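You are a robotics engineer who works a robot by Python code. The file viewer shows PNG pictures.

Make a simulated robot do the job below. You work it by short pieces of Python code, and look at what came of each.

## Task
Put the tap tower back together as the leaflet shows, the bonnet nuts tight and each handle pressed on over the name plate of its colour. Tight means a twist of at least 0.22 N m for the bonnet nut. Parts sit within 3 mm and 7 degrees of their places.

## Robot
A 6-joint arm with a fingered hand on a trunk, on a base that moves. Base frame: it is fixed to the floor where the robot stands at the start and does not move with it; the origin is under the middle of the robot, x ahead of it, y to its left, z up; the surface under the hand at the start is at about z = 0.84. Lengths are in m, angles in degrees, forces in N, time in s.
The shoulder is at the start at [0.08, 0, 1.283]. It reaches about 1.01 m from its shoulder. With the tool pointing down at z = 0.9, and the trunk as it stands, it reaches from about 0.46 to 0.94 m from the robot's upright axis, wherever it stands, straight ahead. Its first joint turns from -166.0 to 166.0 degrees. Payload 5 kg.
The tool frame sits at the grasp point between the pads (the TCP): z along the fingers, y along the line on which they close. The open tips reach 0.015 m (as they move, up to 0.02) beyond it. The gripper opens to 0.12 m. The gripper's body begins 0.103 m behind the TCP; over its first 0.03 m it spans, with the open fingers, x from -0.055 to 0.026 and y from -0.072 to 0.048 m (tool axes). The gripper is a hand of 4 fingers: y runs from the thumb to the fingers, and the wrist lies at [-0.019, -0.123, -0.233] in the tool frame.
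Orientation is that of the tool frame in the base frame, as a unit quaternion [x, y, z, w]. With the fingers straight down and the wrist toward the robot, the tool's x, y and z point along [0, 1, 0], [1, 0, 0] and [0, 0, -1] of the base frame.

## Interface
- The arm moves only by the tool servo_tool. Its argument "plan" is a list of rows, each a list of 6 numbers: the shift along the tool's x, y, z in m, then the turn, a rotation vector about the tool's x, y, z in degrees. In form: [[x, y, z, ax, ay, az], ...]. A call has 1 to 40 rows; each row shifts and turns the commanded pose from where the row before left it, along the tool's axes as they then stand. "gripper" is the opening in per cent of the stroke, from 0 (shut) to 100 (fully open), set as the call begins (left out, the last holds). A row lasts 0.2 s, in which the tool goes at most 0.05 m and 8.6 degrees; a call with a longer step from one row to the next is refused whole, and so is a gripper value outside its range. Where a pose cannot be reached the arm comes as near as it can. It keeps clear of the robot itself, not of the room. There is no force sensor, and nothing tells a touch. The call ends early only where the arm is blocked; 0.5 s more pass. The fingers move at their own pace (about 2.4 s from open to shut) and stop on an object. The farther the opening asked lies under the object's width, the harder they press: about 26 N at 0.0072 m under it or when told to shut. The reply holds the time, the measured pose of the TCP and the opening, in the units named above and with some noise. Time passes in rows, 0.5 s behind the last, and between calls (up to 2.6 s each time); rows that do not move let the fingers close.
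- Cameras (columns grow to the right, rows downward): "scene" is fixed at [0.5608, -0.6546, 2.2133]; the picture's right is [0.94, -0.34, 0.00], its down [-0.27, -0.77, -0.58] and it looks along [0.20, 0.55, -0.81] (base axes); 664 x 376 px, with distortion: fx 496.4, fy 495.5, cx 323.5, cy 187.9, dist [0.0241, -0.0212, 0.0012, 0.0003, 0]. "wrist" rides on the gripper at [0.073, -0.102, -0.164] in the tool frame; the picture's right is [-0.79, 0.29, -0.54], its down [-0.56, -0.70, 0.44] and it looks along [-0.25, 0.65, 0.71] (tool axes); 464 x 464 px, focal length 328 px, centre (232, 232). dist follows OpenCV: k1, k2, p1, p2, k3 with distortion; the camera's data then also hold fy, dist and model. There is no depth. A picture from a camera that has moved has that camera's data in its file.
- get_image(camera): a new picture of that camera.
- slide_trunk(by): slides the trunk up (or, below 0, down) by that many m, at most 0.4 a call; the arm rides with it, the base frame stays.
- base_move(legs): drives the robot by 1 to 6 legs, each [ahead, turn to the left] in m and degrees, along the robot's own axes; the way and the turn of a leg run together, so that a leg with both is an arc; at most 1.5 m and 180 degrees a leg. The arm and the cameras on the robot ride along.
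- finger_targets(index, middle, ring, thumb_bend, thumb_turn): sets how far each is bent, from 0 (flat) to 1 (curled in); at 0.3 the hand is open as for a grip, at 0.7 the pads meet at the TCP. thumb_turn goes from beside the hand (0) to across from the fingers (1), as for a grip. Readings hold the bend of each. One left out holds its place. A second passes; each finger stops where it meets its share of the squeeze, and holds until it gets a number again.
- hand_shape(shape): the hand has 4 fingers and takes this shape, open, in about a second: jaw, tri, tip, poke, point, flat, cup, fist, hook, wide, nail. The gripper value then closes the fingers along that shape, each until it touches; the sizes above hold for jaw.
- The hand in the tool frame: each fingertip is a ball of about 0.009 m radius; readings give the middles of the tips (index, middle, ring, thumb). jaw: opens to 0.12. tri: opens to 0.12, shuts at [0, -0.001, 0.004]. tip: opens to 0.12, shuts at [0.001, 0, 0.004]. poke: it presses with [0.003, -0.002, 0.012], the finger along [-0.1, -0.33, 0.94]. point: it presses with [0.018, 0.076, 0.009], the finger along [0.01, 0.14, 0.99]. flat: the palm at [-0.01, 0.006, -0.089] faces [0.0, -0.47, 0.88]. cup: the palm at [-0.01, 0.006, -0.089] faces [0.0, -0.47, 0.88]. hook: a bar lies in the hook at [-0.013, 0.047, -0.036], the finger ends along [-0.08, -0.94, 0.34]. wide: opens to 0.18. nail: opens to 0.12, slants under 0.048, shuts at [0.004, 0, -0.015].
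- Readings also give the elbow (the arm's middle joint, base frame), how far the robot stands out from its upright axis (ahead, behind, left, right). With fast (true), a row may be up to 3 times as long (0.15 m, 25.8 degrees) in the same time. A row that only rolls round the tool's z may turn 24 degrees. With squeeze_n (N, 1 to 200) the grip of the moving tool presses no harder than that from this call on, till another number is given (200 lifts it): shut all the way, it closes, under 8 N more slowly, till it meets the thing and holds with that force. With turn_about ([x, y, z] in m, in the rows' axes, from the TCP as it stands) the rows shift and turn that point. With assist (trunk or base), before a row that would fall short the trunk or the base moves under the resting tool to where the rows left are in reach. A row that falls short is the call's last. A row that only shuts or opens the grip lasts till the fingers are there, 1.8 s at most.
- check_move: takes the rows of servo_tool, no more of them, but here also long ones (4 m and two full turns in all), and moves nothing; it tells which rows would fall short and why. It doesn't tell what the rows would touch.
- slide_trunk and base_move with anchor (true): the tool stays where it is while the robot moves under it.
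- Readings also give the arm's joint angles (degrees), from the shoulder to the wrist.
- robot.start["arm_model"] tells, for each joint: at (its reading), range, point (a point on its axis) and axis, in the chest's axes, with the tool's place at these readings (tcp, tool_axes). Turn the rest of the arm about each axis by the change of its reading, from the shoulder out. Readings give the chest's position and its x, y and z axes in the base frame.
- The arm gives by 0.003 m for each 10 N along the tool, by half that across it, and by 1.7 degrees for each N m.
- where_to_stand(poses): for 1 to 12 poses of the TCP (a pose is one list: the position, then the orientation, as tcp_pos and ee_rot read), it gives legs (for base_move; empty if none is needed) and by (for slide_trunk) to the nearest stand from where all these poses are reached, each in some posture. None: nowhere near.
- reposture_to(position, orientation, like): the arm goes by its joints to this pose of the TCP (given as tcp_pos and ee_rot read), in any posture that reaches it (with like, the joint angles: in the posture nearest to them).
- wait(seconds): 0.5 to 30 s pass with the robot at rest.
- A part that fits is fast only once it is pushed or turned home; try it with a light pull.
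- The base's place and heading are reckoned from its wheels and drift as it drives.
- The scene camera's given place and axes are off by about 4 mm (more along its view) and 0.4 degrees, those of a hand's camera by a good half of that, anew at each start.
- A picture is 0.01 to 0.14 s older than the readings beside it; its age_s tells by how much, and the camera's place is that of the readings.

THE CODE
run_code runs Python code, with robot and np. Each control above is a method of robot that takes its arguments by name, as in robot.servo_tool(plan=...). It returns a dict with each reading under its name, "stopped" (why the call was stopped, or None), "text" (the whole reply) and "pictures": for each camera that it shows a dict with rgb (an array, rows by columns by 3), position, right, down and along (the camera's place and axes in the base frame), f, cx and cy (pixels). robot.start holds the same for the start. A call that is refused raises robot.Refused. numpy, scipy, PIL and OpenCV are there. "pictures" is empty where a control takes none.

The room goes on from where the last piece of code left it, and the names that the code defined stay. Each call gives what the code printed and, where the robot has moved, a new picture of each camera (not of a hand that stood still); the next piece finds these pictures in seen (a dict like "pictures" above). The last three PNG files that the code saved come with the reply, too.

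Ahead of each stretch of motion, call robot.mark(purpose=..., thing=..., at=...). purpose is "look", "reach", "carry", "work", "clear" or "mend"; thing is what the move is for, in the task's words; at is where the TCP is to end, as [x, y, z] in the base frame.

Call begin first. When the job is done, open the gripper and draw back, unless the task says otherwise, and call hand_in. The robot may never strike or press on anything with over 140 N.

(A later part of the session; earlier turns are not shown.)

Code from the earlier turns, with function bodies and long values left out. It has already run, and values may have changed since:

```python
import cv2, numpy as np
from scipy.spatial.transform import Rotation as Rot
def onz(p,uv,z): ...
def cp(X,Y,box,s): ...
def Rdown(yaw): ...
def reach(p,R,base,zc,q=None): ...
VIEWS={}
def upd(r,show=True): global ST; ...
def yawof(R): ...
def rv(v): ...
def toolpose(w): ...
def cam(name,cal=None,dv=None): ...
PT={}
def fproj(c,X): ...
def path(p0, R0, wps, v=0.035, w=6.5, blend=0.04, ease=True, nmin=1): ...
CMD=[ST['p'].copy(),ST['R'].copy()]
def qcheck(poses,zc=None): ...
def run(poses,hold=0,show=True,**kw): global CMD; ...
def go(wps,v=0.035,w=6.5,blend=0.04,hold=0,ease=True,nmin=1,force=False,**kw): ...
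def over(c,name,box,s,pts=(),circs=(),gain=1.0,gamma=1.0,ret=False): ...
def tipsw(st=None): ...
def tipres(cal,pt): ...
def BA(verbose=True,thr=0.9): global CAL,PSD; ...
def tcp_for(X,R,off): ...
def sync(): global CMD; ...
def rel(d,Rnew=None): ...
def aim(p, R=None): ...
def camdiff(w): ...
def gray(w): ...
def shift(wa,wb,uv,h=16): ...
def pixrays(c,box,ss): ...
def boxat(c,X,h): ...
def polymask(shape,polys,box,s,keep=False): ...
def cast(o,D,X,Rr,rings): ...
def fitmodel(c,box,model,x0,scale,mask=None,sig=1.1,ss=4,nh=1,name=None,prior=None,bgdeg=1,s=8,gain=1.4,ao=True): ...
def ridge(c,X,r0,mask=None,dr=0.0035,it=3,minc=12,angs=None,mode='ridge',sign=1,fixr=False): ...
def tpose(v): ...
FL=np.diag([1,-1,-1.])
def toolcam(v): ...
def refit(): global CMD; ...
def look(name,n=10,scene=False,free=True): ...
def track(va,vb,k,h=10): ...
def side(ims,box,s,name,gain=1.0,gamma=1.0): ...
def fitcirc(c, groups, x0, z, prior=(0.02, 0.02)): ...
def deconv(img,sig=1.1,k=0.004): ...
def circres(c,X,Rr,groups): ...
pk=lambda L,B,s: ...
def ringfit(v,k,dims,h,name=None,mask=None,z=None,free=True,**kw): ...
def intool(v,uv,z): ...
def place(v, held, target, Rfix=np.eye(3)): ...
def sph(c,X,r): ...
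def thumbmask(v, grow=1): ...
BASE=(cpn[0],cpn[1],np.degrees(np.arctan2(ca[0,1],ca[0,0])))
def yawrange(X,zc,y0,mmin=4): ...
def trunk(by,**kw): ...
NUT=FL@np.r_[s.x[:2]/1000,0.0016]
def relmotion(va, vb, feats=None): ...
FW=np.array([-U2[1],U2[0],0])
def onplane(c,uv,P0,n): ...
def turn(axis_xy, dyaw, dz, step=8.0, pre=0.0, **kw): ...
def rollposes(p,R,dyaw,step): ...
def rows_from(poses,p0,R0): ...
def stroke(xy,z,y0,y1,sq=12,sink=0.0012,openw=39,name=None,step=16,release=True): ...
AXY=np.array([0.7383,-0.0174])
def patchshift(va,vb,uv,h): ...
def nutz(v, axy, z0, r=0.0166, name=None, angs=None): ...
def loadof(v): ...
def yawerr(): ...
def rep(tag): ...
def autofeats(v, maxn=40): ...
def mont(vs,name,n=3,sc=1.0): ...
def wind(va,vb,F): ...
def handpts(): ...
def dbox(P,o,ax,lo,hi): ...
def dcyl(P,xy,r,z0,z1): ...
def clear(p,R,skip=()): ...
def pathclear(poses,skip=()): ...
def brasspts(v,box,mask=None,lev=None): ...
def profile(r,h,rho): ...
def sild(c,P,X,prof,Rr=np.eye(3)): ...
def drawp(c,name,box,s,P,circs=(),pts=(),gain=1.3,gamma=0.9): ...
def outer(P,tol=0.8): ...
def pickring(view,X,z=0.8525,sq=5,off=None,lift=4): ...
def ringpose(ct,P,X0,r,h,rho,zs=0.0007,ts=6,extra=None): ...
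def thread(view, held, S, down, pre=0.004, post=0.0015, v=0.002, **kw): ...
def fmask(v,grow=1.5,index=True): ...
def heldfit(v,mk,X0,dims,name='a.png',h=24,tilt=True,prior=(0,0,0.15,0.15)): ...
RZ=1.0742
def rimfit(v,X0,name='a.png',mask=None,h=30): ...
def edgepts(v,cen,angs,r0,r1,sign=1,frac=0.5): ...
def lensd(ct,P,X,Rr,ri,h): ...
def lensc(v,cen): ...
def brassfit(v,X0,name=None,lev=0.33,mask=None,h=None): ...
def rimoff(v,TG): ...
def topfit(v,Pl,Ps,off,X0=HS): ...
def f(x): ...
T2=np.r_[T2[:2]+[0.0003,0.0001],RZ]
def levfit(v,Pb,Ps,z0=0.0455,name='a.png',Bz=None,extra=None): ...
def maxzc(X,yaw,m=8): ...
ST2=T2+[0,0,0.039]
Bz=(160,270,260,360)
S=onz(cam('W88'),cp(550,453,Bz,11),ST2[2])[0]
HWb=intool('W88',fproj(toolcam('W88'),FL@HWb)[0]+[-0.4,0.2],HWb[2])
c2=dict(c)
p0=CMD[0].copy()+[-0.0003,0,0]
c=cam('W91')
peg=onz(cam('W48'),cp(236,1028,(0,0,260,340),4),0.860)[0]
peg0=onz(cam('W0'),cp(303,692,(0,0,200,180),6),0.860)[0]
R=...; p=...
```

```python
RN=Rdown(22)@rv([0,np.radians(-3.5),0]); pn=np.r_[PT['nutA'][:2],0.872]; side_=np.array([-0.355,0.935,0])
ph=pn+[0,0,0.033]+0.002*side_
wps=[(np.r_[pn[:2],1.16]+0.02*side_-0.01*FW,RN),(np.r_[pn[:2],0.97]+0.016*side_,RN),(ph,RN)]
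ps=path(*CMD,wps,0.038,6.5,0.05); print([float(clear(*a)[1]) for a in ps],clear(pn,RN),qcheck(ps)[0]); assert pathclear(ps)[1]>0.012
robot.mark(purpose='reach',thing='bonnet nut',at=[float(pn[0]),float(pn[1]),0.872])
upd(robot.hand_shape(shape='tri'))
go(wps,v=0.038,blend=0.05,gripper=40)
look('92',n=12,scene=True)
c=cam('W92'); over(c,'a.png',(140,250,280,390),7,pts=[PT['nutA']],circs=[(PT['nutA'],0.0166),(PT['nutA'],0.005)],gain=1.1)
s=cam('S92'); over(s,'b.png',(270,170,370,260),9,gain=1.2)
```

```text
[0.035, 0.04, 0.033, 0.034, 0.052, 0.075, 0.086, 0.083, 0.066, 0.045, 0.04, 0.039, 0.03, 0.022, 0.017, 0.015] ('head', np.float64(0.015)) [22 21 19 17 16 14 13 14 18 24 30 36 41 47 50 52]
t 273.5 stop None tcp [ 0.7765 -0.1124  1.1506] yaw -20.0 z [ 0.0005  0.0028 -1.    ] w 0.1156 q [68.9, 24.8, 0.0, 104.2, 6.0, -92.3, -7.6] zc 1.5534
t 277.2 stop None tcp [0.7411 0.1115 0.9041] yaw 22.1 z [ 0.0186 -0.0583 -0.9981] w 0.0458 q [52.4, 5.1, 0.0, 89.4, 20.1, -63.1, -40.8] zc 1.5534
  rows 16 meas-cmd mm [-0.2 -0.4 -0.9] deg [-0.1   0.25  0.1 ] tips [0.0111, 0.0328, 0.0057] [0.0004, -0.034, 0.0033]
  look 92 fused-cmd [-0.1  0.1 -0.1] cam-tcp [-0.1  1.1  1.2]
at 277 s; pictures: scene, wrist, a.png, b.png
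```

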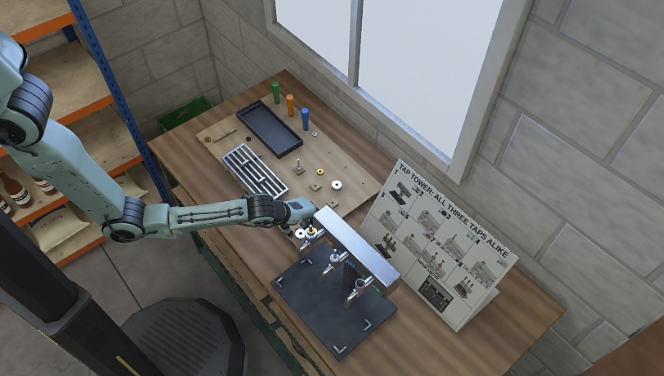

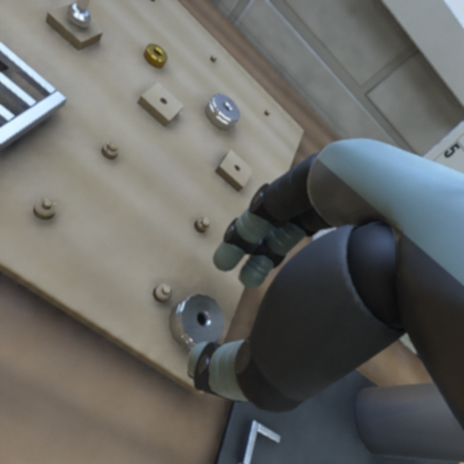

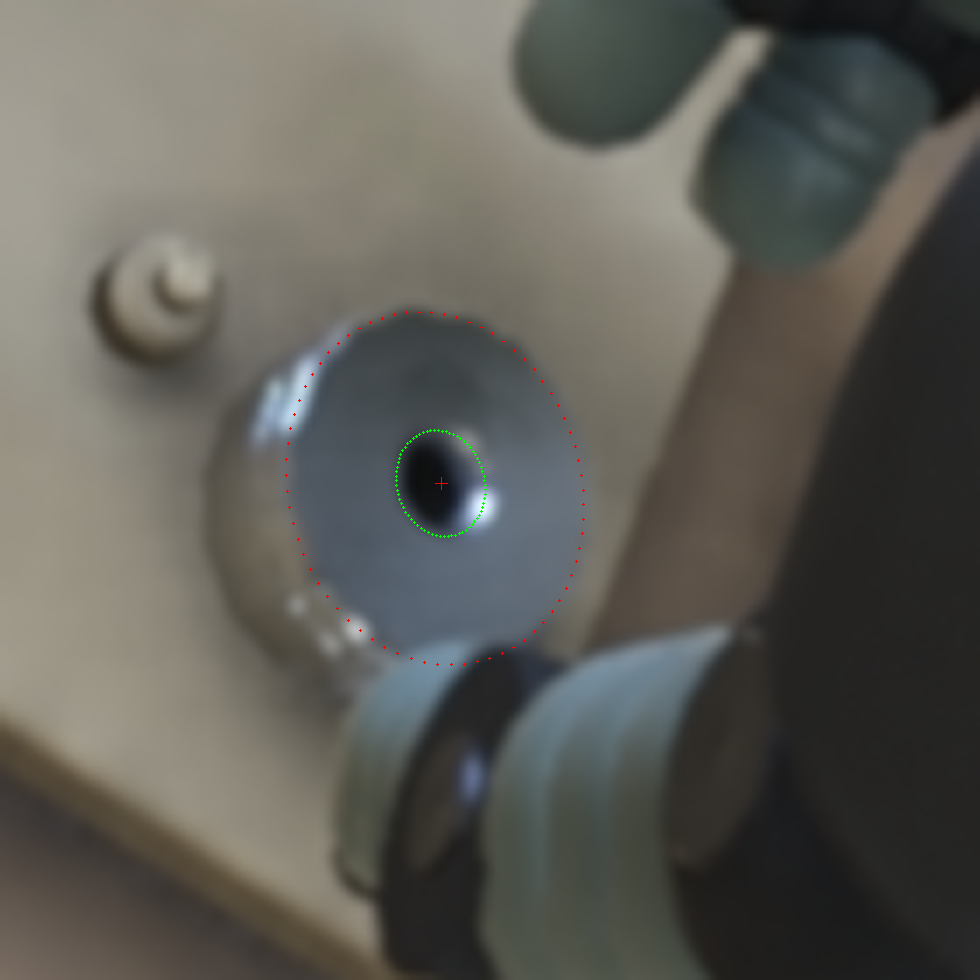

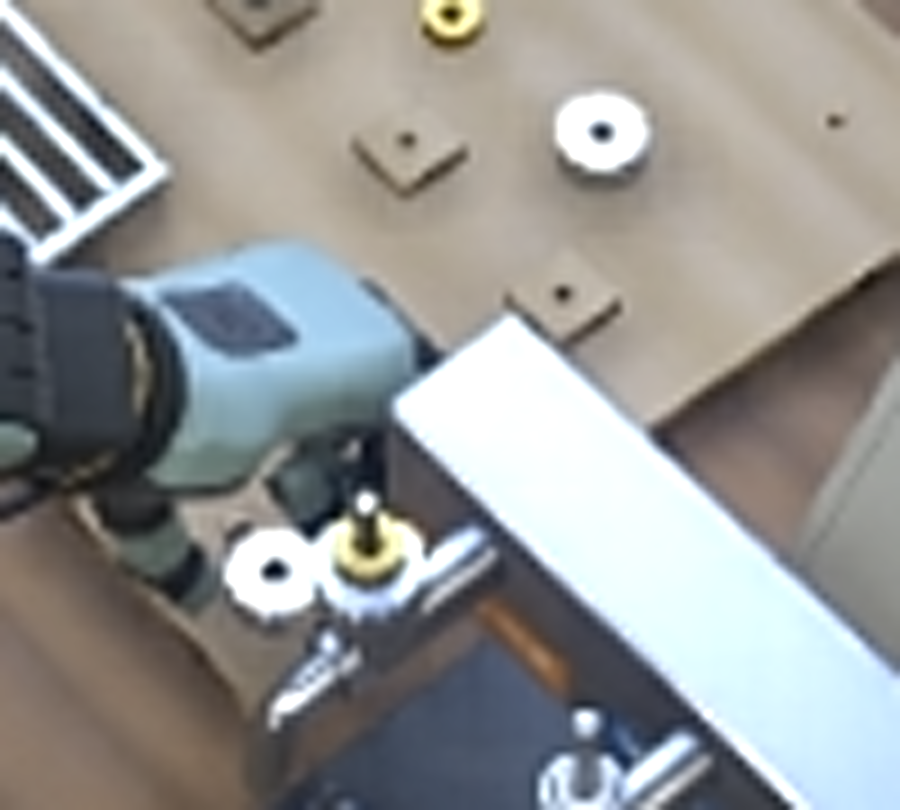

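```python
p,R=place('W92',np.array([0,-0.0007,0.0]),PT['nutA']+[0,0,-0.0002])
go([(p+[0,0,0.012],R),(p,R)],v=0.012,blend=0.004)
run([],hold=1,gripper=0,squeeze_n=12); print(ST['fingertips'])
go([rel(np.array([0,0,0.03])+0.002*side_)],v=0.012)
look('93',n=12); print(ST['fingertips'])
ct=toolcam('W93'); p,R=tpose('W93'); up=FL@R.T@np.array([0,0,1.]); RNt=Rot.align_vectors([up],[[0,0,1]])[0].as_matrix(); X0=FL@np.array([0,-0.001,-0.0005])
over(ct,'a.png',(170,240,290,360),8,pts=[X0],circs=[(X0,0.0166,RNt),(X0,0.005,RNt),(X0-0.015*up,0.0166,RNt)],gain=1.4)
```

```text
t 278.5 stop None tcp [0.7409 0.1104 0.8717] yaw 22.1 z [ 0.0175 -0.06   -0.998 ] w 0.0458 q [52.5, 5.6, 0.0, 83.4, 21.3, -58.1, -43.2] zc 1.5534
  rows 5 meas-cmd mm [-1.8  0.2 -0.6] deg [-0.19  0.31  0.1 ] tips [0.0111, 0.0328, 0.0057] [0.0004, -0.034, 0.0033]
t 279.8 stop None tcp [0.7411 0.1103 0.872 ] yaw 22.1 z [ 0.0186 -0.0583 -0.9981] w 0.0274 q [52.5, 5.6, 0.0, 83.5, 21.3, -58.1, -43.2] zc 1.5534
  rows 1 meas-cmd mm [-1.6  0.1 -0.3] deg [-0.09  0.25  0.1 ] tips [0.0108, 0.0208, 0.0056] [-0.0003, -0.0249, 0.0031]
[[0.0108, 0.0208, 0.0056], [-0.011, 0.0223, 0.0037], [-0.0331, -0.0084, -0.0662], [-0.0003, -0.0249, 0.0031]]
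t 281.2 stop None tcp [0.7421 0.11   0.9038] yaw 22.0 z [ 0.0218 -0.0605 -0.9979] w 0.025 q [52.3, 5.1, 0.0, 89.1, 20.1, -62.8, -40.8] zc 1.5534
  rows 5 meas-cmd mm [ 0.1 -2.1  1.5] deg [-0.22  0.06  0.01] tips [0.0115, 0.0191, 0.0052] [0.0002, -0.024, 0.0028]
  look 93 fused-cmd [ 0.3 -0.5  0.8] cam-tcp [1.2 2.  0.3]
[[0.0115, 0.0191, 0.0052], [-0.0124, 0.0212, 0.0043], [-0.0328, -0.0041, -0.0778], [0.0002, -0.024, 0.0028]]
at 281 s; pictures: scene, wrist, a.png
```

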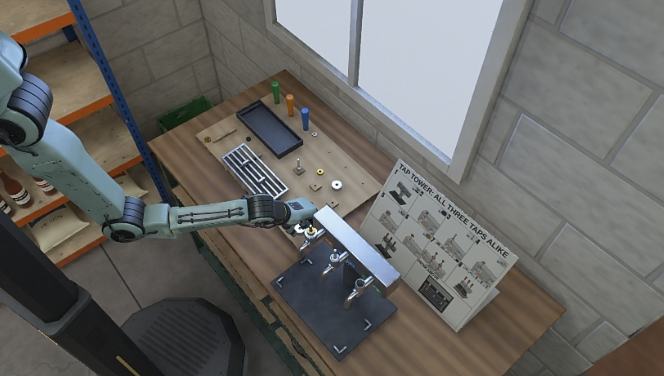

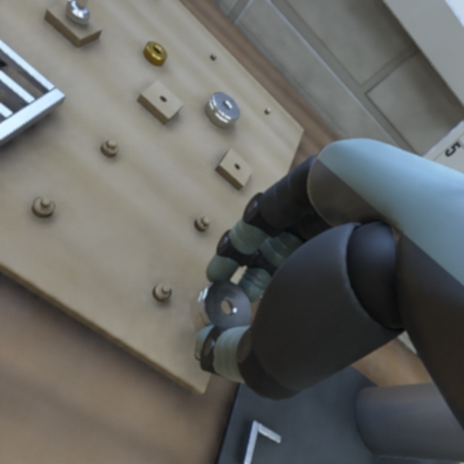

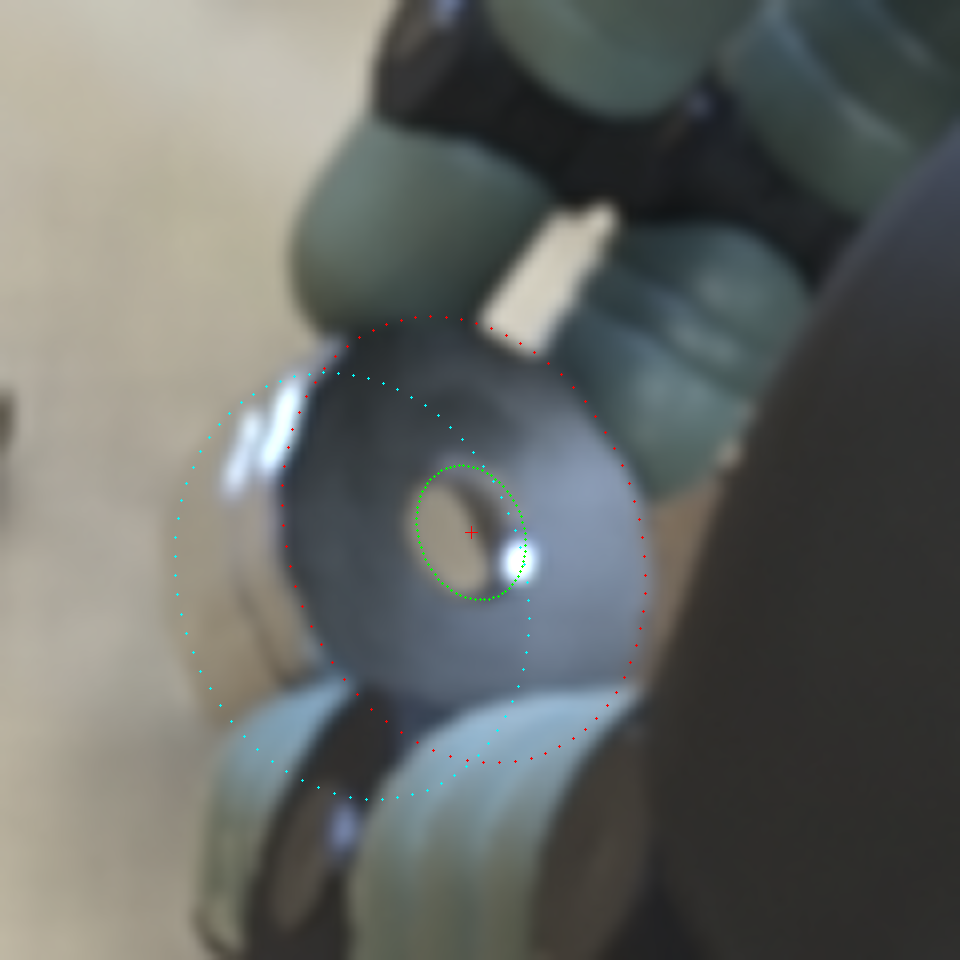

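```python
LEAN=rv([0,np.radians(-3.5),0]); NT=np.array([0.0001,-0.0012,-0.0005])
ph=tcp_for(np.r_[T2[:2],1.141],Rdown(46)@LEAN,NT)
wps=[(np.r_[pn[:2],0.98]+0.016*side_,RN),(np.r_[pn[:2],1.17]+0.018*side_+0.005*FW,RN),(ph+[0.006,0.03,0.022],Rdown(36)@LEAN),(ph,Rdown(46)@LEAN)]
ps=path(*CMD,wps,0.038,6.5,0.05); print([float(clear(*a)[1]) for a in ps],qcheck(ps)[0]); assert pathclear(ps)[1]>0.012
nb=np.array([a[0]+[0,0,-0.015] for a in ps]); print([round(float(dcyl(nb,xy,0.021,1.0,1.1135).min()),3) for xy in (AXY,T2[:2])])
robot.mark(purpose='carry',thing='bonnet nut',at=[float(T2[0]),float(T2[1]),1.085])
go(wps,v=0.038,blend=0.05)
look('94',n=16)
c=cam('W94'); p,R=tpose('W94'); X=p+R@NT
over(c,'a.png',(140,255,270,385),8,pts=[ST2,X],circs=[(T2,0.0129),(X,0.0166),(X,0.0052),(T2+[0,0,0.001],0.009)],gain=1.3)
for y in (66,70,74): print(y,[int(reach(np.r_[T2[:2],z],Rdown(y)@LEAN,BASE,1.5534)[0]) for z in (1.12,1.11,1.10,1.09,1.083)],int(reach(np.r_[T2[:2],1.08],Rdown(y),BASE,1.5534)[0]))
```

```text
[0.017, 0.021, 0.028, 0.038, 0.039, 0.042, 0.063, 0.086, 0.096, 0.088, 0.06, 0.043, 0.046, 0.049, 0.034, 0.028, 0.027] [51 47 42 36 31 25 20 15 12 11 10 10 10 10 10  9  9]
[0.038, 0.012]
t 285.1 stop None tcp [ 0.7734 -0.105   1.142 ] yaw 45.7 z [ 0.0457 -0.0467 -0.9979] w 0.024 q [76.2, 35.8, 0.0, 83.0, 37.8, -106.0, -69.3] zc 1.5534
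  rows 17 meas-cmd mm [-1.1  0.6  1.5] deg [-0.23 -0.12 -0.31] tips [0.0115, 0.0191, 0.0052] [0.0002, -0.024, 0.0028]
  look 94 fused-cmd [-0.2 -0.1  0.3] cam-tcp [ 1.2 -1.7 -1.9]
66 [4, 5, 6, 7, 8] 7
70 [2, 3, 4, 6, 6] 6
74 [1, 2, 3, 4, 5] 5
at 285 s; pictures: scene, wrist, a.png
```

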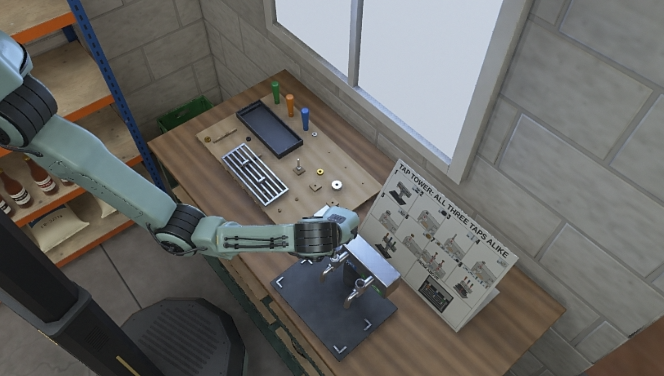

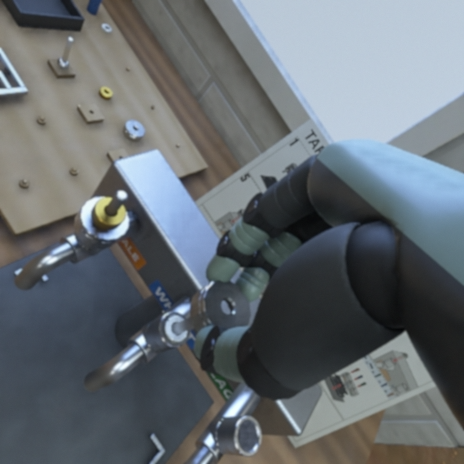

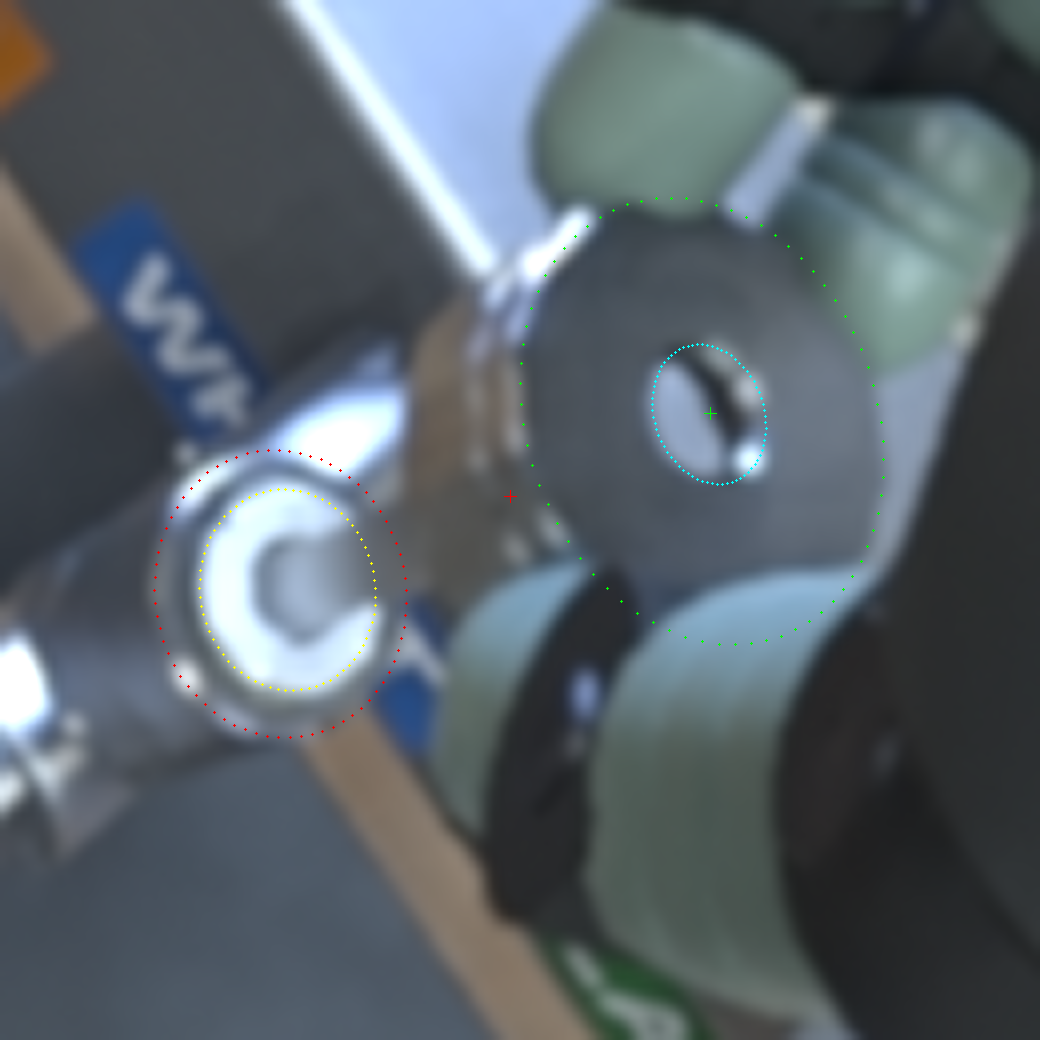

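```python
A2=T2[:2]+[0.0002,0.0]
def nutpose(view,xy,z,yaw):
    p,R=place(view,NT,np.r_[xy,z],rv([0,0,np.radians(yaw-yawof(VIEWS[view]['cmd'][1]))])); return (p,R)
ps=[nutpose('W94',A2+o,z,y) for z,y,o in ((1.136,47,[0.0002,0]),(1.129,49,[0.0004,0]),(1.122,51,[0.0004,0]),(1.117,53,[0.0004,0]),(1.1135,54,[0.0004,0]),(1.1105,55,[0.0004,0]),(1.107,58,[0.0003,0]),(1.102,62,[0.0002,0]),(1.097,66,[0,0]),(1.093,69,[0,0]),(1.0905,70,[0,0]))]
print(qcheck(ps)[0]); run(ps)
look('95',n=10,free=False)
c=cam('W95'); p,R=tpose('W95'); X=p+R@NT
over(c,'a.png',(160,240,290,370),8,pts=[ST2,X],circs=[(T2,0.0129),(X,0.0166),(X,0.0052)],gain=1.3); print((1000*(X-T2)).round(1))
```

```text
[9 9 9 9 9 9 9 8 7 6 6]
t 287.8 stop None tcp [ 0.7731 -0.1061  1.0901] yaw 69.8 z [ 0.0593 -0.0207 -0.998 ] w 0.0244 q [75.7, 41.5, 0.0, 63.3, 38.8, -108.9, -96.2] zc 1.5534
  rows 11 meas-cmd mm [-1.4 -0.9  0.4] deg [ 0.02 -0.11 -0.17] tips [0.0109, 0.0205, 0.0051] [0.001, -0.0246, 0.0028]
  look 95 fused-cmd [-1.8 -0.8 -0.1] cam-tcp [-0.9  0.1 -1. ]
[-1.4 -0.7 15.9]
at 288 s; pictures: scene, wrist, a.png
```

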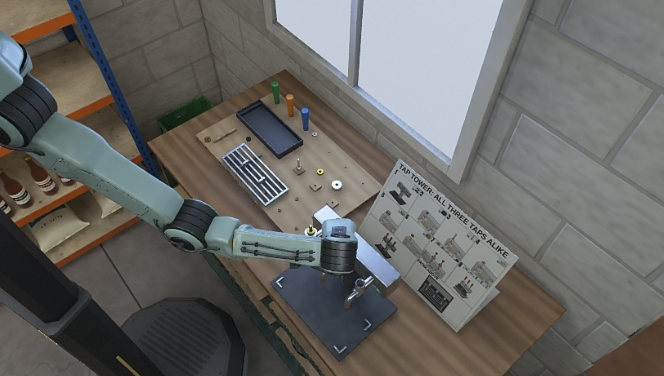

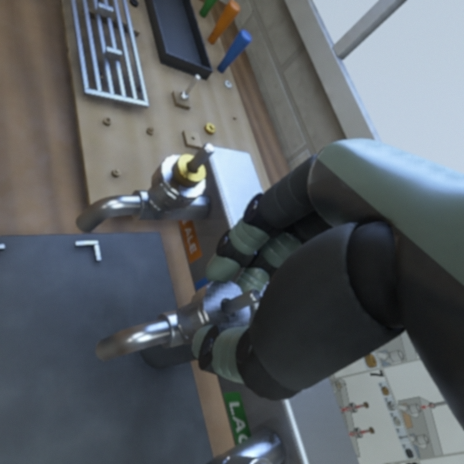

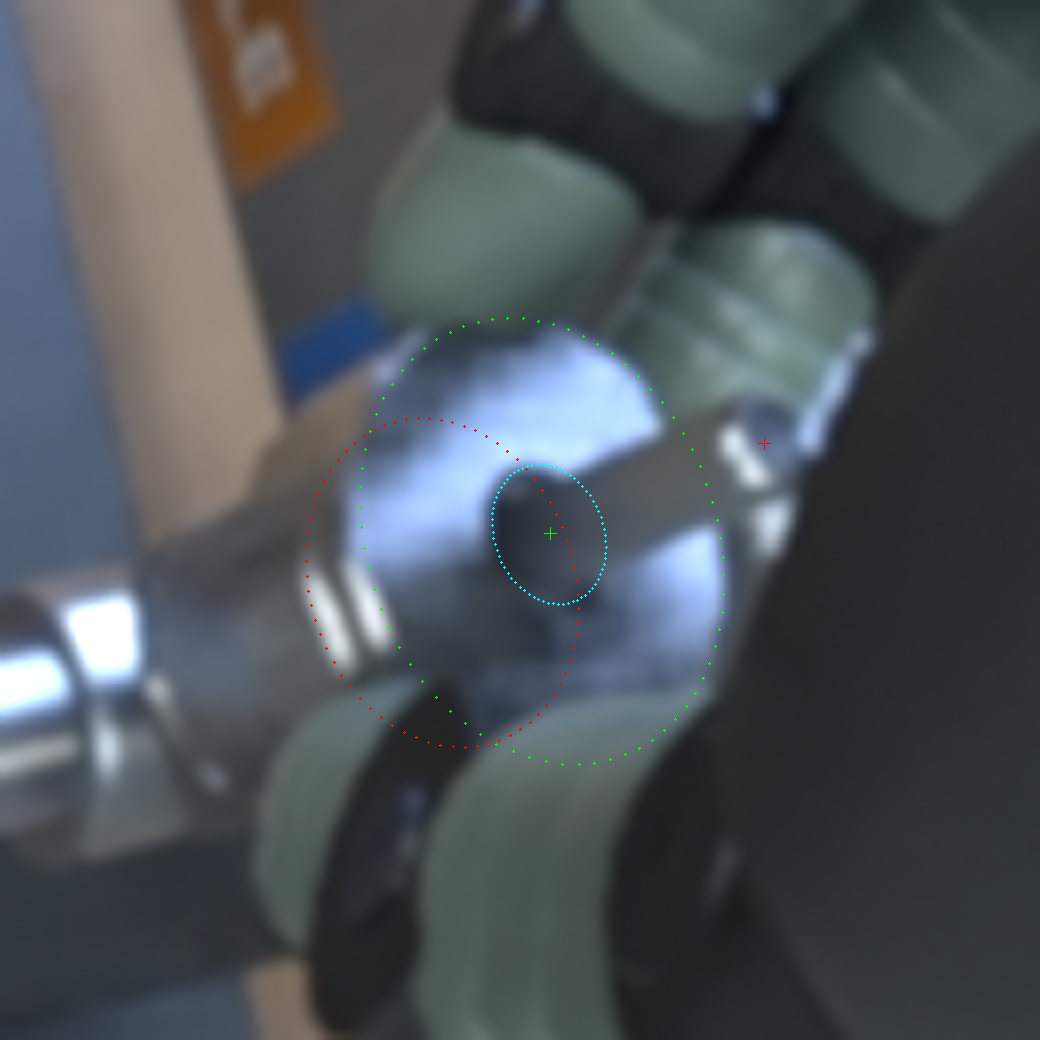

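```python
AX2=(CMD[0]+CMD[1]@NT)[:2]; print(AX2,T2)
robot.mark(purpose='work',thing='bonnet nut on the blue tap',at=[float(T2[0]),float(T2[1]),1.083])
z0=CMD[0][2]; run([(np.r_[CMD[0][:2],z],CMD[1]) for z in (z0-0.002,z0-0.004,z0-0.0055,z0-0.007)])
print('z',CMD[0][2]); look('96a',n=6,free=False)
print([int(reach(np.r_[T2[:2],1.082],Rdown(y)@LEAN,BASE,1.5534)[0]) for y in (-90,-95,-100,-105,-110)])
turn(AX2,-172,-0.0008,step=8.4); rep('s1')
look('96g',n=8,free=False)
c=cam('W96g'); p,R=tpose('W96g'); X=p+R@NT; print((1000*(X-T2)).round(1))
side([VIEWS[v]['rgb'] for v in ['W96a','W96g']],(160,240,290,370),5,'a.png',gain=1.3)
```

```text
[ 0.7739 -0.1063] [ 0.7735 -0.1064  1.0742]
t 288.9 stop None tcp [ 0.7739 -0.1069  1.0878] yaw 70.0 z [ 0.0636 -0.0194 -0.9978] w 0.0256 q [75.7, 41.5, 0.0, 62.7, 38.7, -108.4, -96.6] zc 1.5535
  rows 4 meas-cmd mm [-0.6 -1.7  5.1] deg [ 0.09 -0.35 -0.05] tips [0.0107, 0.0203, 0.0043] [0.0, -0.0248, 0.0029]
z 1.0827322758783517
  look 96a fused-cmd [-0.5 -1.3  4.4] cam-tcp [ 0.2  0.7 -1.3]
[12, 10, 8, 6, 4]
t 293.7 stop None tcp [ 0.7727 -0.1072  1.0862] yaw -102.4 z [-0.0609  0.0127 -0.9981] w 0.0255 q [53.2, 33.5, 0.0, 77.4, -39.5, -108.2, 73.3] zc 1.554
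  rows 22 meas-cmd mm [-0.9  0.2  4.3] deg [-0.03  0.07 -0.4 ] tips [0.0103, 0.0192, 0.0045] [0.0009, -0.0258, 0.0041]
s1 yaw -102.0 err -0.40 load -1.3 [0.0103, 0.0192, 0.0045] [-0.0112, 0.02, 0.0039] [0.0009, -0.0258, 0.0041] pos [-0.9  0.2  4.3]
  look 96g fused-cmd [-1.1  0.4  3.9] cam-tcp [-0.4  0.3 -0.7]
[-0.7  0.5 12.1]
at 294 s; pictures: scene, wrist, a.png
```

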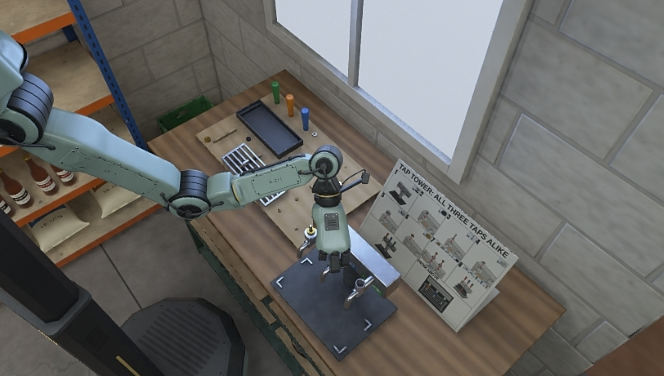

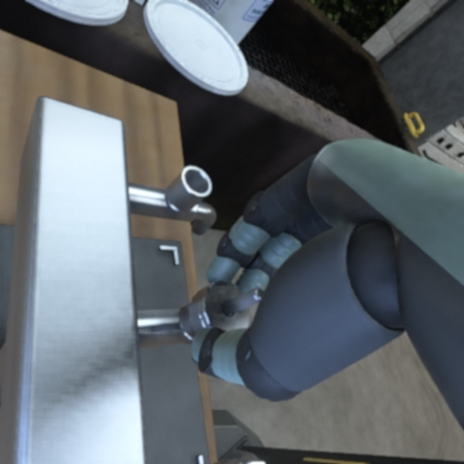

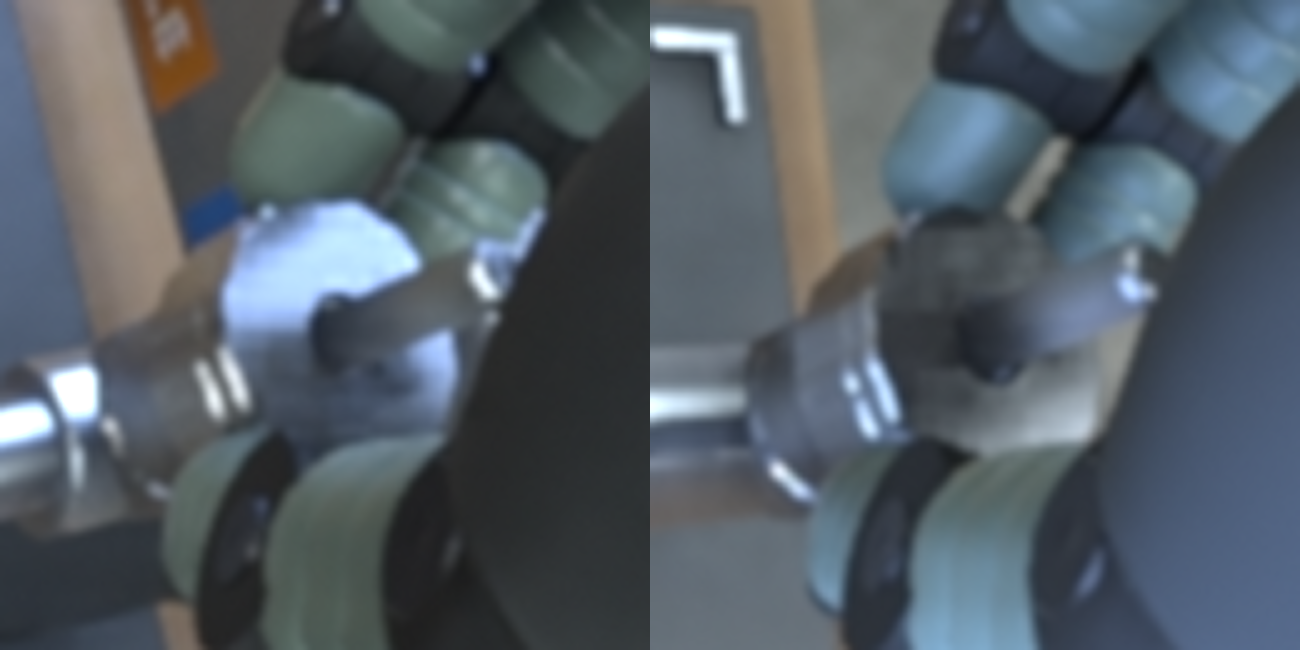

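```python
run([],hold=1,gripper=39,show=False); look('96',n=12)
print('nut top over rim',nutz('W96',T2,RZ+0.012,name='a.png'))
zt=RZ+0.0118; ANG=172
for k in range(3):
    nm=str(97+k); stroke(AX2,zt-0.0025,73,-107,sq=16,name=nm,step=18); ANG+=180
    a=nutz('W'+nm,T2,zt-0.0007); print('total',ANG,'top over rim %.2f'%(1000*(a[0]-RZ)),a[1:],'load %.1f'%loadof('W'+nm+'g')); zt-=0.00075
side([VIEWS[v]['rgb'] for v in ['W96','W97','W98','W99']],(170,250,280,360),4,'b.png',gain=1.4)
```

```text
look 96 fused-cmd [-0.2 -1.   0.8] cam-tcp [-0.3 -0.  -0.2]
nut top over rim (np.float64(1.0841221769266642), np.float64(-0.00037040621461452384), np.float64(0.016548258277142795), 48)
t 299.3 stop None tcp [ 0.7723 -0.1077  1.0849] yaw 72.8 z [-0.0062 -0.0011 -1.    ] w 0.027 q [75.1, 45.2, 0.0, 55.4, 37.1, -109.9, -98.8] zc 1.5536
  rows 1 meas-cmd mm [-1.6 -1.4  1.4] deg [-0.06  0.36 -0.25] tips [0.0122, 0.0209, 0.0046] [0.0, -0.0247, 0.0028]
t 302.2 stop None tcp [ 0.7722 -0.1068  1.0853] yaw -107.5 z [-0.0009 -0.0059 -1.    ] w 0.0256 q [52.9, 32.7, 0.0, 78.4, -39.7, -108.6, 79.6] zc 1.5535
  rows 12 meas-cmd mm [-1.7 -0.5  3. ] deg [-0.34  0.05 -0.49] tips [0.0114, 0.0199, 0.0045] [0.0, -0.0247, 0.0028]
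  tips [[0.0122, 0.0209, 0.0046], [-0.0118, 0.0219, 0.0048]] [0.0, -0.0247, 0.0028] -> [[0.0114, 0.0199, 0.0045], [-0.0112, 0.0204, 0.005]] [0.0, -0.0247, 0.0028]
  look 97g fused-cmd [-0.8 -0.5  2.9] cam-tcp [ 1.8  0.1 -0.1]
  look 97 fused-cmd [-0.7 -0.5  1. ] cam-tcp [-2.7  2.  -1. ]
total 352 top over rim 8.91 (np.float64(-0.00018957913385881124), np.float64(0.016510687453224558), 51) load 0.1
t 308.4 stop None tcp [ 0.7742 -0.1072  1.0854] yaw 73.0 z [ 0.0045  0.0034 -1.    ] w 0.0256 q [75.2, 45.2, 0.0, 55.3, 37.5, -109.7, -99.0] zc 1.5544
  rows 1 meas-cmd mm [ 0.3 -0.9  2.6] deg [ 0.19 -0.26 -0.02] tips [0.0124, 0.0199, 0.0052] [-0.0001, -0.0251, 0.0031]
t 311.5 stop None tcp [ 0.7731 -0.108   1.0832] yaw -107.1 z [ 0.0014 -0.0043 -1.    ] w 0.0258 q [53.0, 32.6, 0.0, 78.3, -39.5, -108.3, 79.4] zc 1.5544
  rows 12 meas-cmd mm [-0.8 -1.7  1.6] deg [-0.24 -0.08 -0.14] tips [0.0123, 0.0194, 0.0051] [-0.001, -0.025, 0.0031]
  tips [[0.0124, 0.0199, 0.0052], [-0.0118, 0.0202, 0.0047]] [-0.0001, -0.0251, 0.0031] -> [[0.0123, 0.0194, 0.0051], [-0.0112, 0.0198, 0.0036]] [-0.001, -0.025, 0.0031]
  look 98g fused-cmd [-1.3 -1.2  1.8] cam-tcp [-1.   1.   0.3]
  look 98 fused-cmd [-0.3 -1.2  0.7] cam-tcp [-0.2 -1.2  0.3]
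total 532 top over rim 8.86 (np.float64(-0.0004678744220354573), np.float64(0.01667161404592355), 50) load 1.6
t 317.6 stop None tcp [ 0.7731 -0.1061  1.0853] yaw 72.6 z [ 0.0026  0.0037 -1.    ] w 0.0252 q [75.2, 45.1, 0.0, 55.3, 37.4, -109.7, -98.9] zc 1.5544
  rows 1 meas-cmd mm [-0.8  0.2  3.3] deg [ 0.21 -0.15 -0.36] tips [0.0123, 0.0209, 0.0049] [-0.0001, -0.0246, 0.0034]
t 320.6 stop None tcp [ 0.7729 -0.1063  1.0842] yaw -107.2 z [ 0.0034 -0.0046 -1.    ] w 0.0234 q [52.9, 32.6, 0.0, 78.3, -39.5, -108.3, 79.7] zc 1.5543
  rows 12 meas-cmd mm [-1.  -0.   3.4] deg [-0.26 -0.19 -0.25] tips [0.0113, 0.0188, 0.0052] [-0.0002, -0.0236, 0.0028]
  tips [[0.0123, 0.0209, 0.0049], [-0.0119, 0.0209, 0.0043]] [-0.0001, -0.0246, 0.0034] -> [[0.0113, 0.0188, 0.0052], [-0.0121, 0.0207, 0.0036]] [-0.0002, -0.0236, 0.0028]
  look 99g fused-cmd [-0.9  0.2  2.6] cam-tcp [ 0.2  0.4 -1.7]
  look 99 fused-cmd [-0.5  0.1  1. ] cam-tcp [ 0.1  0.4 -1.7]
total 712 top over rim 7.97 (np.float64(-0.0007245270966824693), np.float64(0.016435969027822683), 53) load -0.2
at 322 s; pictures: scene, wrist, a.png, b.png
```

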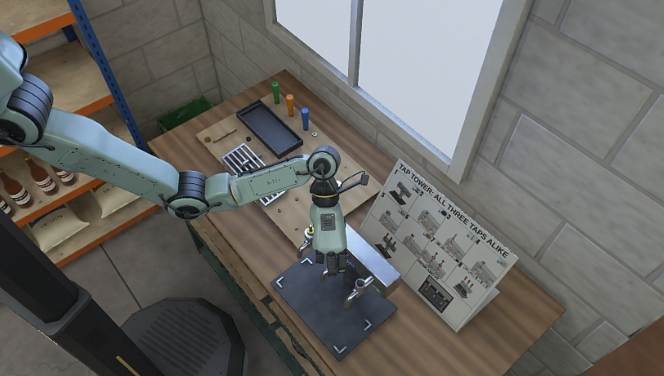

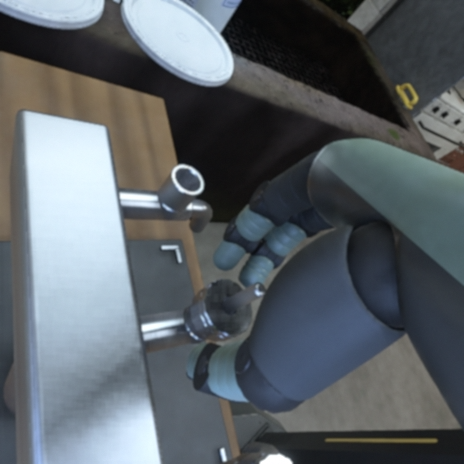

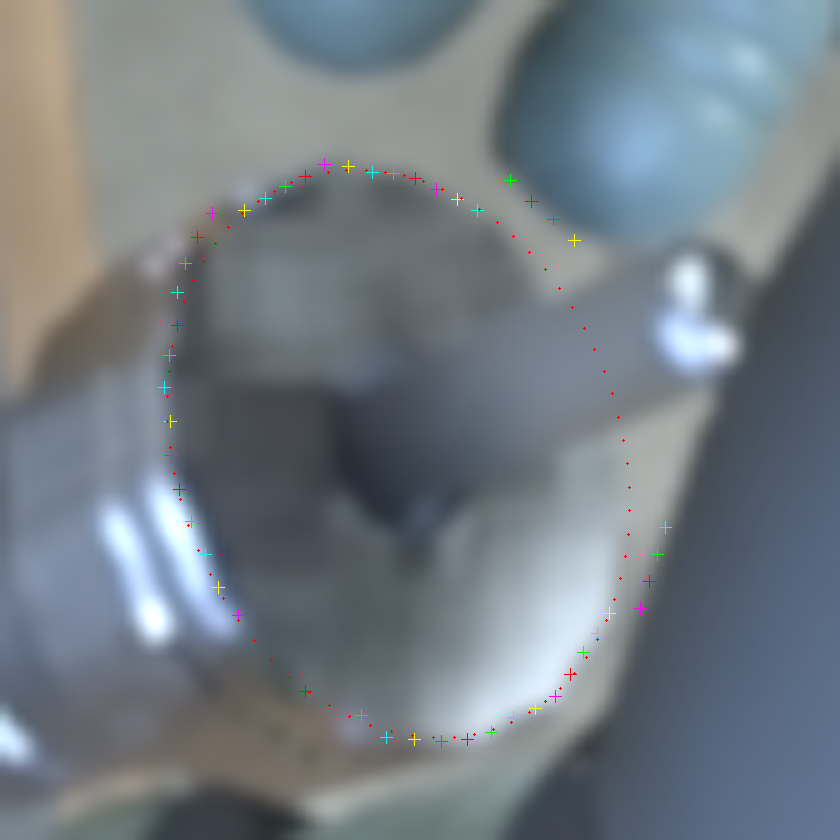

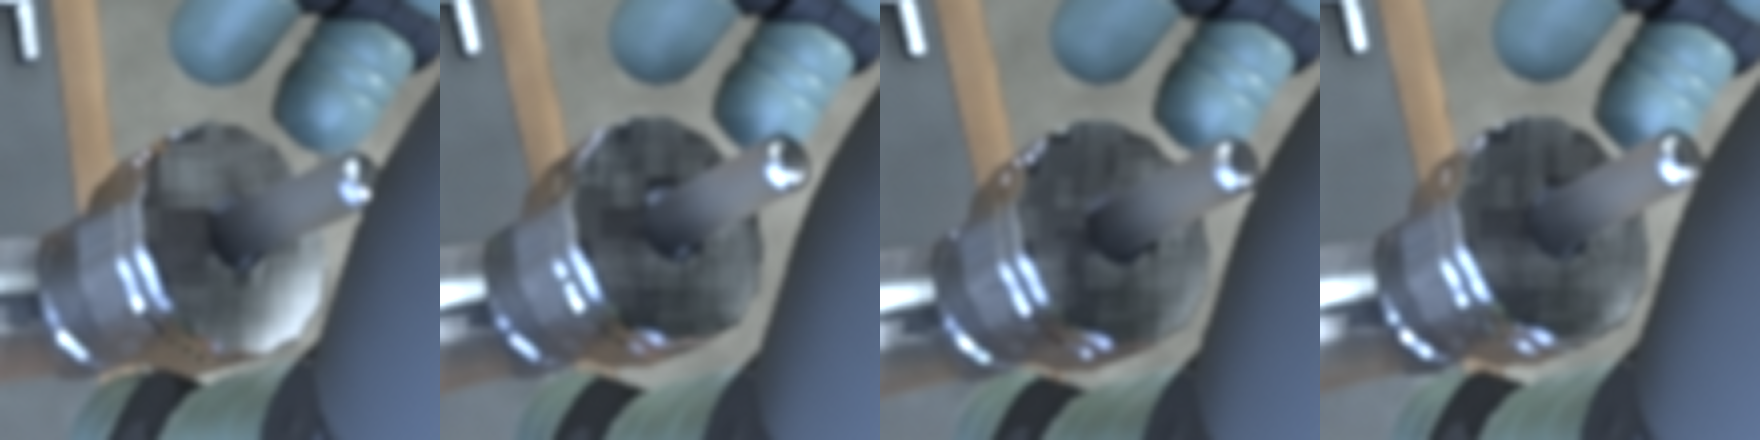

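```python
def stemtop(v,X0):
    # middle of the stem's end: centroid of the bright bevel, a steady mark between like views
    c=cam(v); u,w=fproj(c,X0)[0]; g=c['rgb'].mean(2); x,y=int(round(u)),int(round(w)); P=g[y-9:y+10,x-9:x+10]; m=np.clip(P-0.7*P.max(),0,None); yy,xx=np.mgrid[-9:10,-9:10]
    return np.array([x+(m*xx).sum()/m.sum(),y+(m*yy).sum()/m.sum()])
def nutgap(v,T,z0):
    S=onz(cam(v),stemtop(v,T+[0,0,0.0386]),T[2]+0.0386)[0]; a=nutz(v,S,z0); return round(1000*(T[2]+0.0386-a[0]),2)
T1=np.r_[PT['tap1'][:2],RZ]
print('tap1',[(v,nutgap(v,T1,RZ+0.008),round(1000*(nutz(v,T1,RZ+0.008)[0]-RZ),1)) for v in ['W53','W54','W55','W56','W57','W58','W59','W60']])
print('tap2',[(v,nutgap(v,T2,RZ+0.009),round(1000*(nutz(v,T2,RZ+0.009)[0]-RZ),1)) for v in ['W96','W97','W98','W99']])
print([(v,round(yawof(VIEWS[v]['cmd'][1]))) for v in ['W53','W54','W55','W56','W57','W58','W59','W60']])
```

```text
tap1 [('W53', np.float64(30.42), np.float64(9.7)), ('W54', np.float64(30.8), np.float64(9.6)), ('W55', np.float64(27.77), np.float64(10.0)), ('W56', np.float64(27.73), np.float64(9.6)), ('W57', np.float64(27.9), np.float64(9.0)), ('W58', np.float64(28.51), np.float64(8.2)), ('W59', np.float64(29.17), np.float64(8.1)), ('W60', np.float64(28.77), np.float64(7.3))]
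tap2 [('W96', np.float64(27.37), np.float64(9.6)), ('W97', np.float64(27.07), np.float64(8.7)), ('W98', np.float64(27.51), np.float64(8.5)), ('W99', np.float64(27.71), np.float64(8.0))]
[('W53', -87), ('W54', -87), ('W55', -90), ('W56', -90), ('W57', -90), ('W58', -90), ('W59', -90), ('W60', -90)]
at 322 s; pictures: none, as the robot has not moved
```

```python
AX2=np.array([0.7737,-0.1065])
stroke(AX2,RZ+0.0080-0.0022,73,-107,sq=16,name='100',step=16,sink=0.0008); ANG+=180
print('total',ANG,'top %.2f'%(1000*(nutz('W100',T2,RZ+0.008)[0]-RZ)),'load %.1f'%loadof('W100g'))
side([VIEWS[v]['rgb'] for v in ['W99g','W100g','W100']],(170,250,280,380),4,'b.png',gain=1.4)
print(patchshift('W99g','W100g',(215,352),14))
```

```text
t 326.5 stop None tcp [ 0.7722 -0.1076  1.0822] yaw 72.6 z [-0.0006 -0.004  -1.    ] w 0.0253 q [75.2, 45.0, 0.0, 55.3, 37.1, -109.5, -99.0] zc 1.5544
  rows 1 meas-cmd mm [-1.5 -1.1  2.2] deg [-0.23  0.03 -0.36] tips [0.0104, 0.0221, 0.0048] [0.0003, -0.0222, 0.0039]
t 329.8 stop None tcp [ 0.7744 -0.105   1.0828] yaw -107.4 z [ 0.0037 -0.0026 -1.    ] w 0.0252 q [52.9, 32.5, 0.0, 78.2, -39.3, -108.2, 79.9] zc 1.5533
  rows 14 meas-cmd mm [0.7 1.5 3.6] deg [-0.15 -0.21 -0.36] tips [0.0119, 0.0211, 0.004] [0.0003, -0.0222, 0.0039]
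  tips [[0.0104, 0.0221, 0.0048], [-0.0109, 0.0238, 0.0048]] [0.0003, -0.0222, 0.0039] -> [[0.0119, 0.0211, 0.004], [-0.0109, 0.0204, 0.0055]] [0.0003, -0.0222, 0.0039]
  look 100g fused-cmd [0.  0.9 3.2] cam-tcp [-1.3 -1.3 -0.7]
  look 100 fused-cmd [-0.7 -1.1  0.8] cam-tcp [-0.3  0.  -2.2]
total 892 top 6.60 load 0.2
(array([ 0.3943, -2.2549]), 0.9969030910566656)
at 331 s; pictures: scene, wrist, b.png
```

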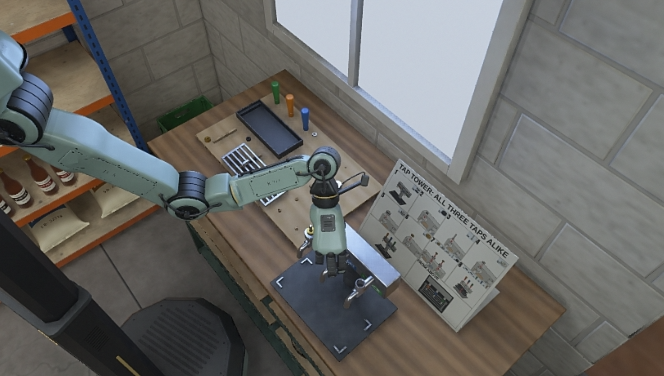

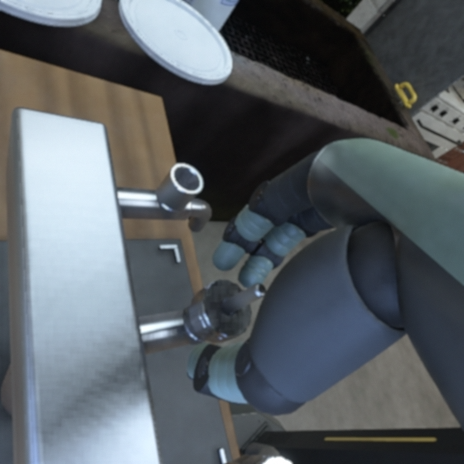

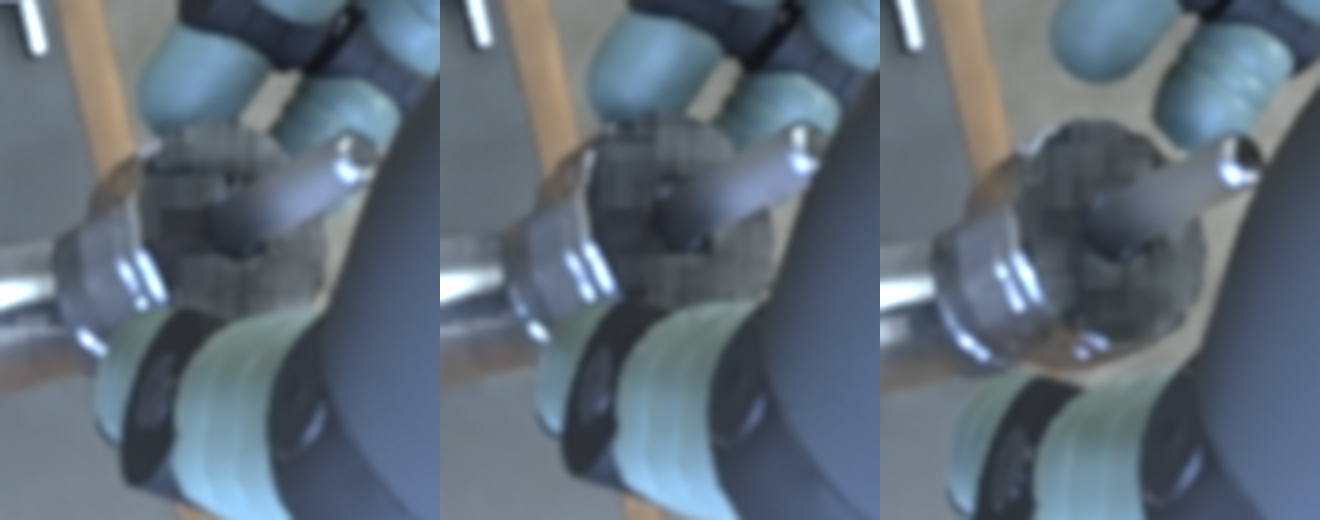

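```python
def ld():
    t=ST['fingertips']; return ((t[0][0]+t[1][0])/2-t[3][0])*1000
def tighten(xy,z,y0,y1,name,seg=36,sq=24):
    cur=yawof(CMD[1]); first=(np.r_[xy[:2],z],Rdown(cur+min(6,y0-cur)))
    ps=[first]+rollposes(*first,y0-yawof(first[1]),22); assert qcheck(ps)[0].min()>=0
    run(ps,show=False); run([],hold=1,gripper=0,squeeze_n=sq,show=False); rep('grip'); y=y0; k=0
    while y>y1+1:
        d=min(seg,y-y1); n=3; ps=[(CMD[0].copy(),Rdown(y-d*(i+1)/n)) for i in range(n)]; y-=d; k+=1
        run(ps,show=False); rep('seg'); look(name+'s%d'%k,n=4,free=False)
        if abs(ld())>2.4 or yawerr()>0.3: return y,k
    return None,k
y,k=tighten(AX2,RZ+0.0072-0.0025,73,-107,'101'); print(y,k)
side([VIEWS['W101s%d'%i]['rgb'] for i in range(1,k+1)],(175,240,285,400),3,'b.png',gain=1.4)
```

```text
grip yaw 73.0 err 0.09 load -0.8 [0.0121, 0.0224, 0.0031] [-0.0111, 0.0209, 0.0051] [0.0013, -0.0226, 0.0031] pos [-1.   0.1  2.2]
seg yaw 37.0 err -0.08 load -0.4 [0.0124, 0.0213, 0.005] [-0.0105, 0.0196, 0.0054] [0.0013, -0.0226, 0.0031] pos [-1.5  0.2  2.3]
  look 101s1 fused-cmd [-1.2 -0.2  1.7] cam-tcp [ 0.7 -0.8 -1.1]
seg yaw 1.0 err -0.03 load -0.4 [0.0124, 0.0213, 0.005] [-0.0105, 0.0196, 0.0054] [0.0013, -0.0226, 0.0031] pos [-1.1 -0.7  0.6]
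  look 101s2 fused-cmd [-0.8 -0.3  0.6] cam-tcp [0.6 0.8 0. ]
seg yaw -35.0 err -0.38 load -0.4 [0.0124, 0.0213, 0.005] [-0.0105, 0.0196, 0.0054] [0.0013, -0.0226, 0.0031] pos [-1.2 -0.4  0.4]
  look 101s3 fused-cmd [-1.1 -0.5  0.2] cam-tcp [ 0.3 -0.3 -0.3]
seg yaw -71.0 err -0.24 load 1.4 [0.0121, 0.0201, 0.0038] [-0.0119, 0.0194, 0.0048] [-0.0013, -0.0236, 0.003] pos [-1.9  0.   0.9]
  look 101s4 fused-cmd [-0.9 -0.5  0.4] cam-tcp [ 2.  -0.9 -1. ]
seg yaw -107.0 err -0.14 load 2.4 [0.0121, 0.0201, 0.0038] [-0.0119, 0.0194, 0.0048] [-0.0023, -0.024, 0.0031] pos [-1.8  0.1  1. ]
  look 101s5 fused-cmd [-0.6  0.3  0.8] cam-tcp [ 2.5  0.3 -0.3]
None 5
at 341 s; pictures: scene, wrist, b.png
```

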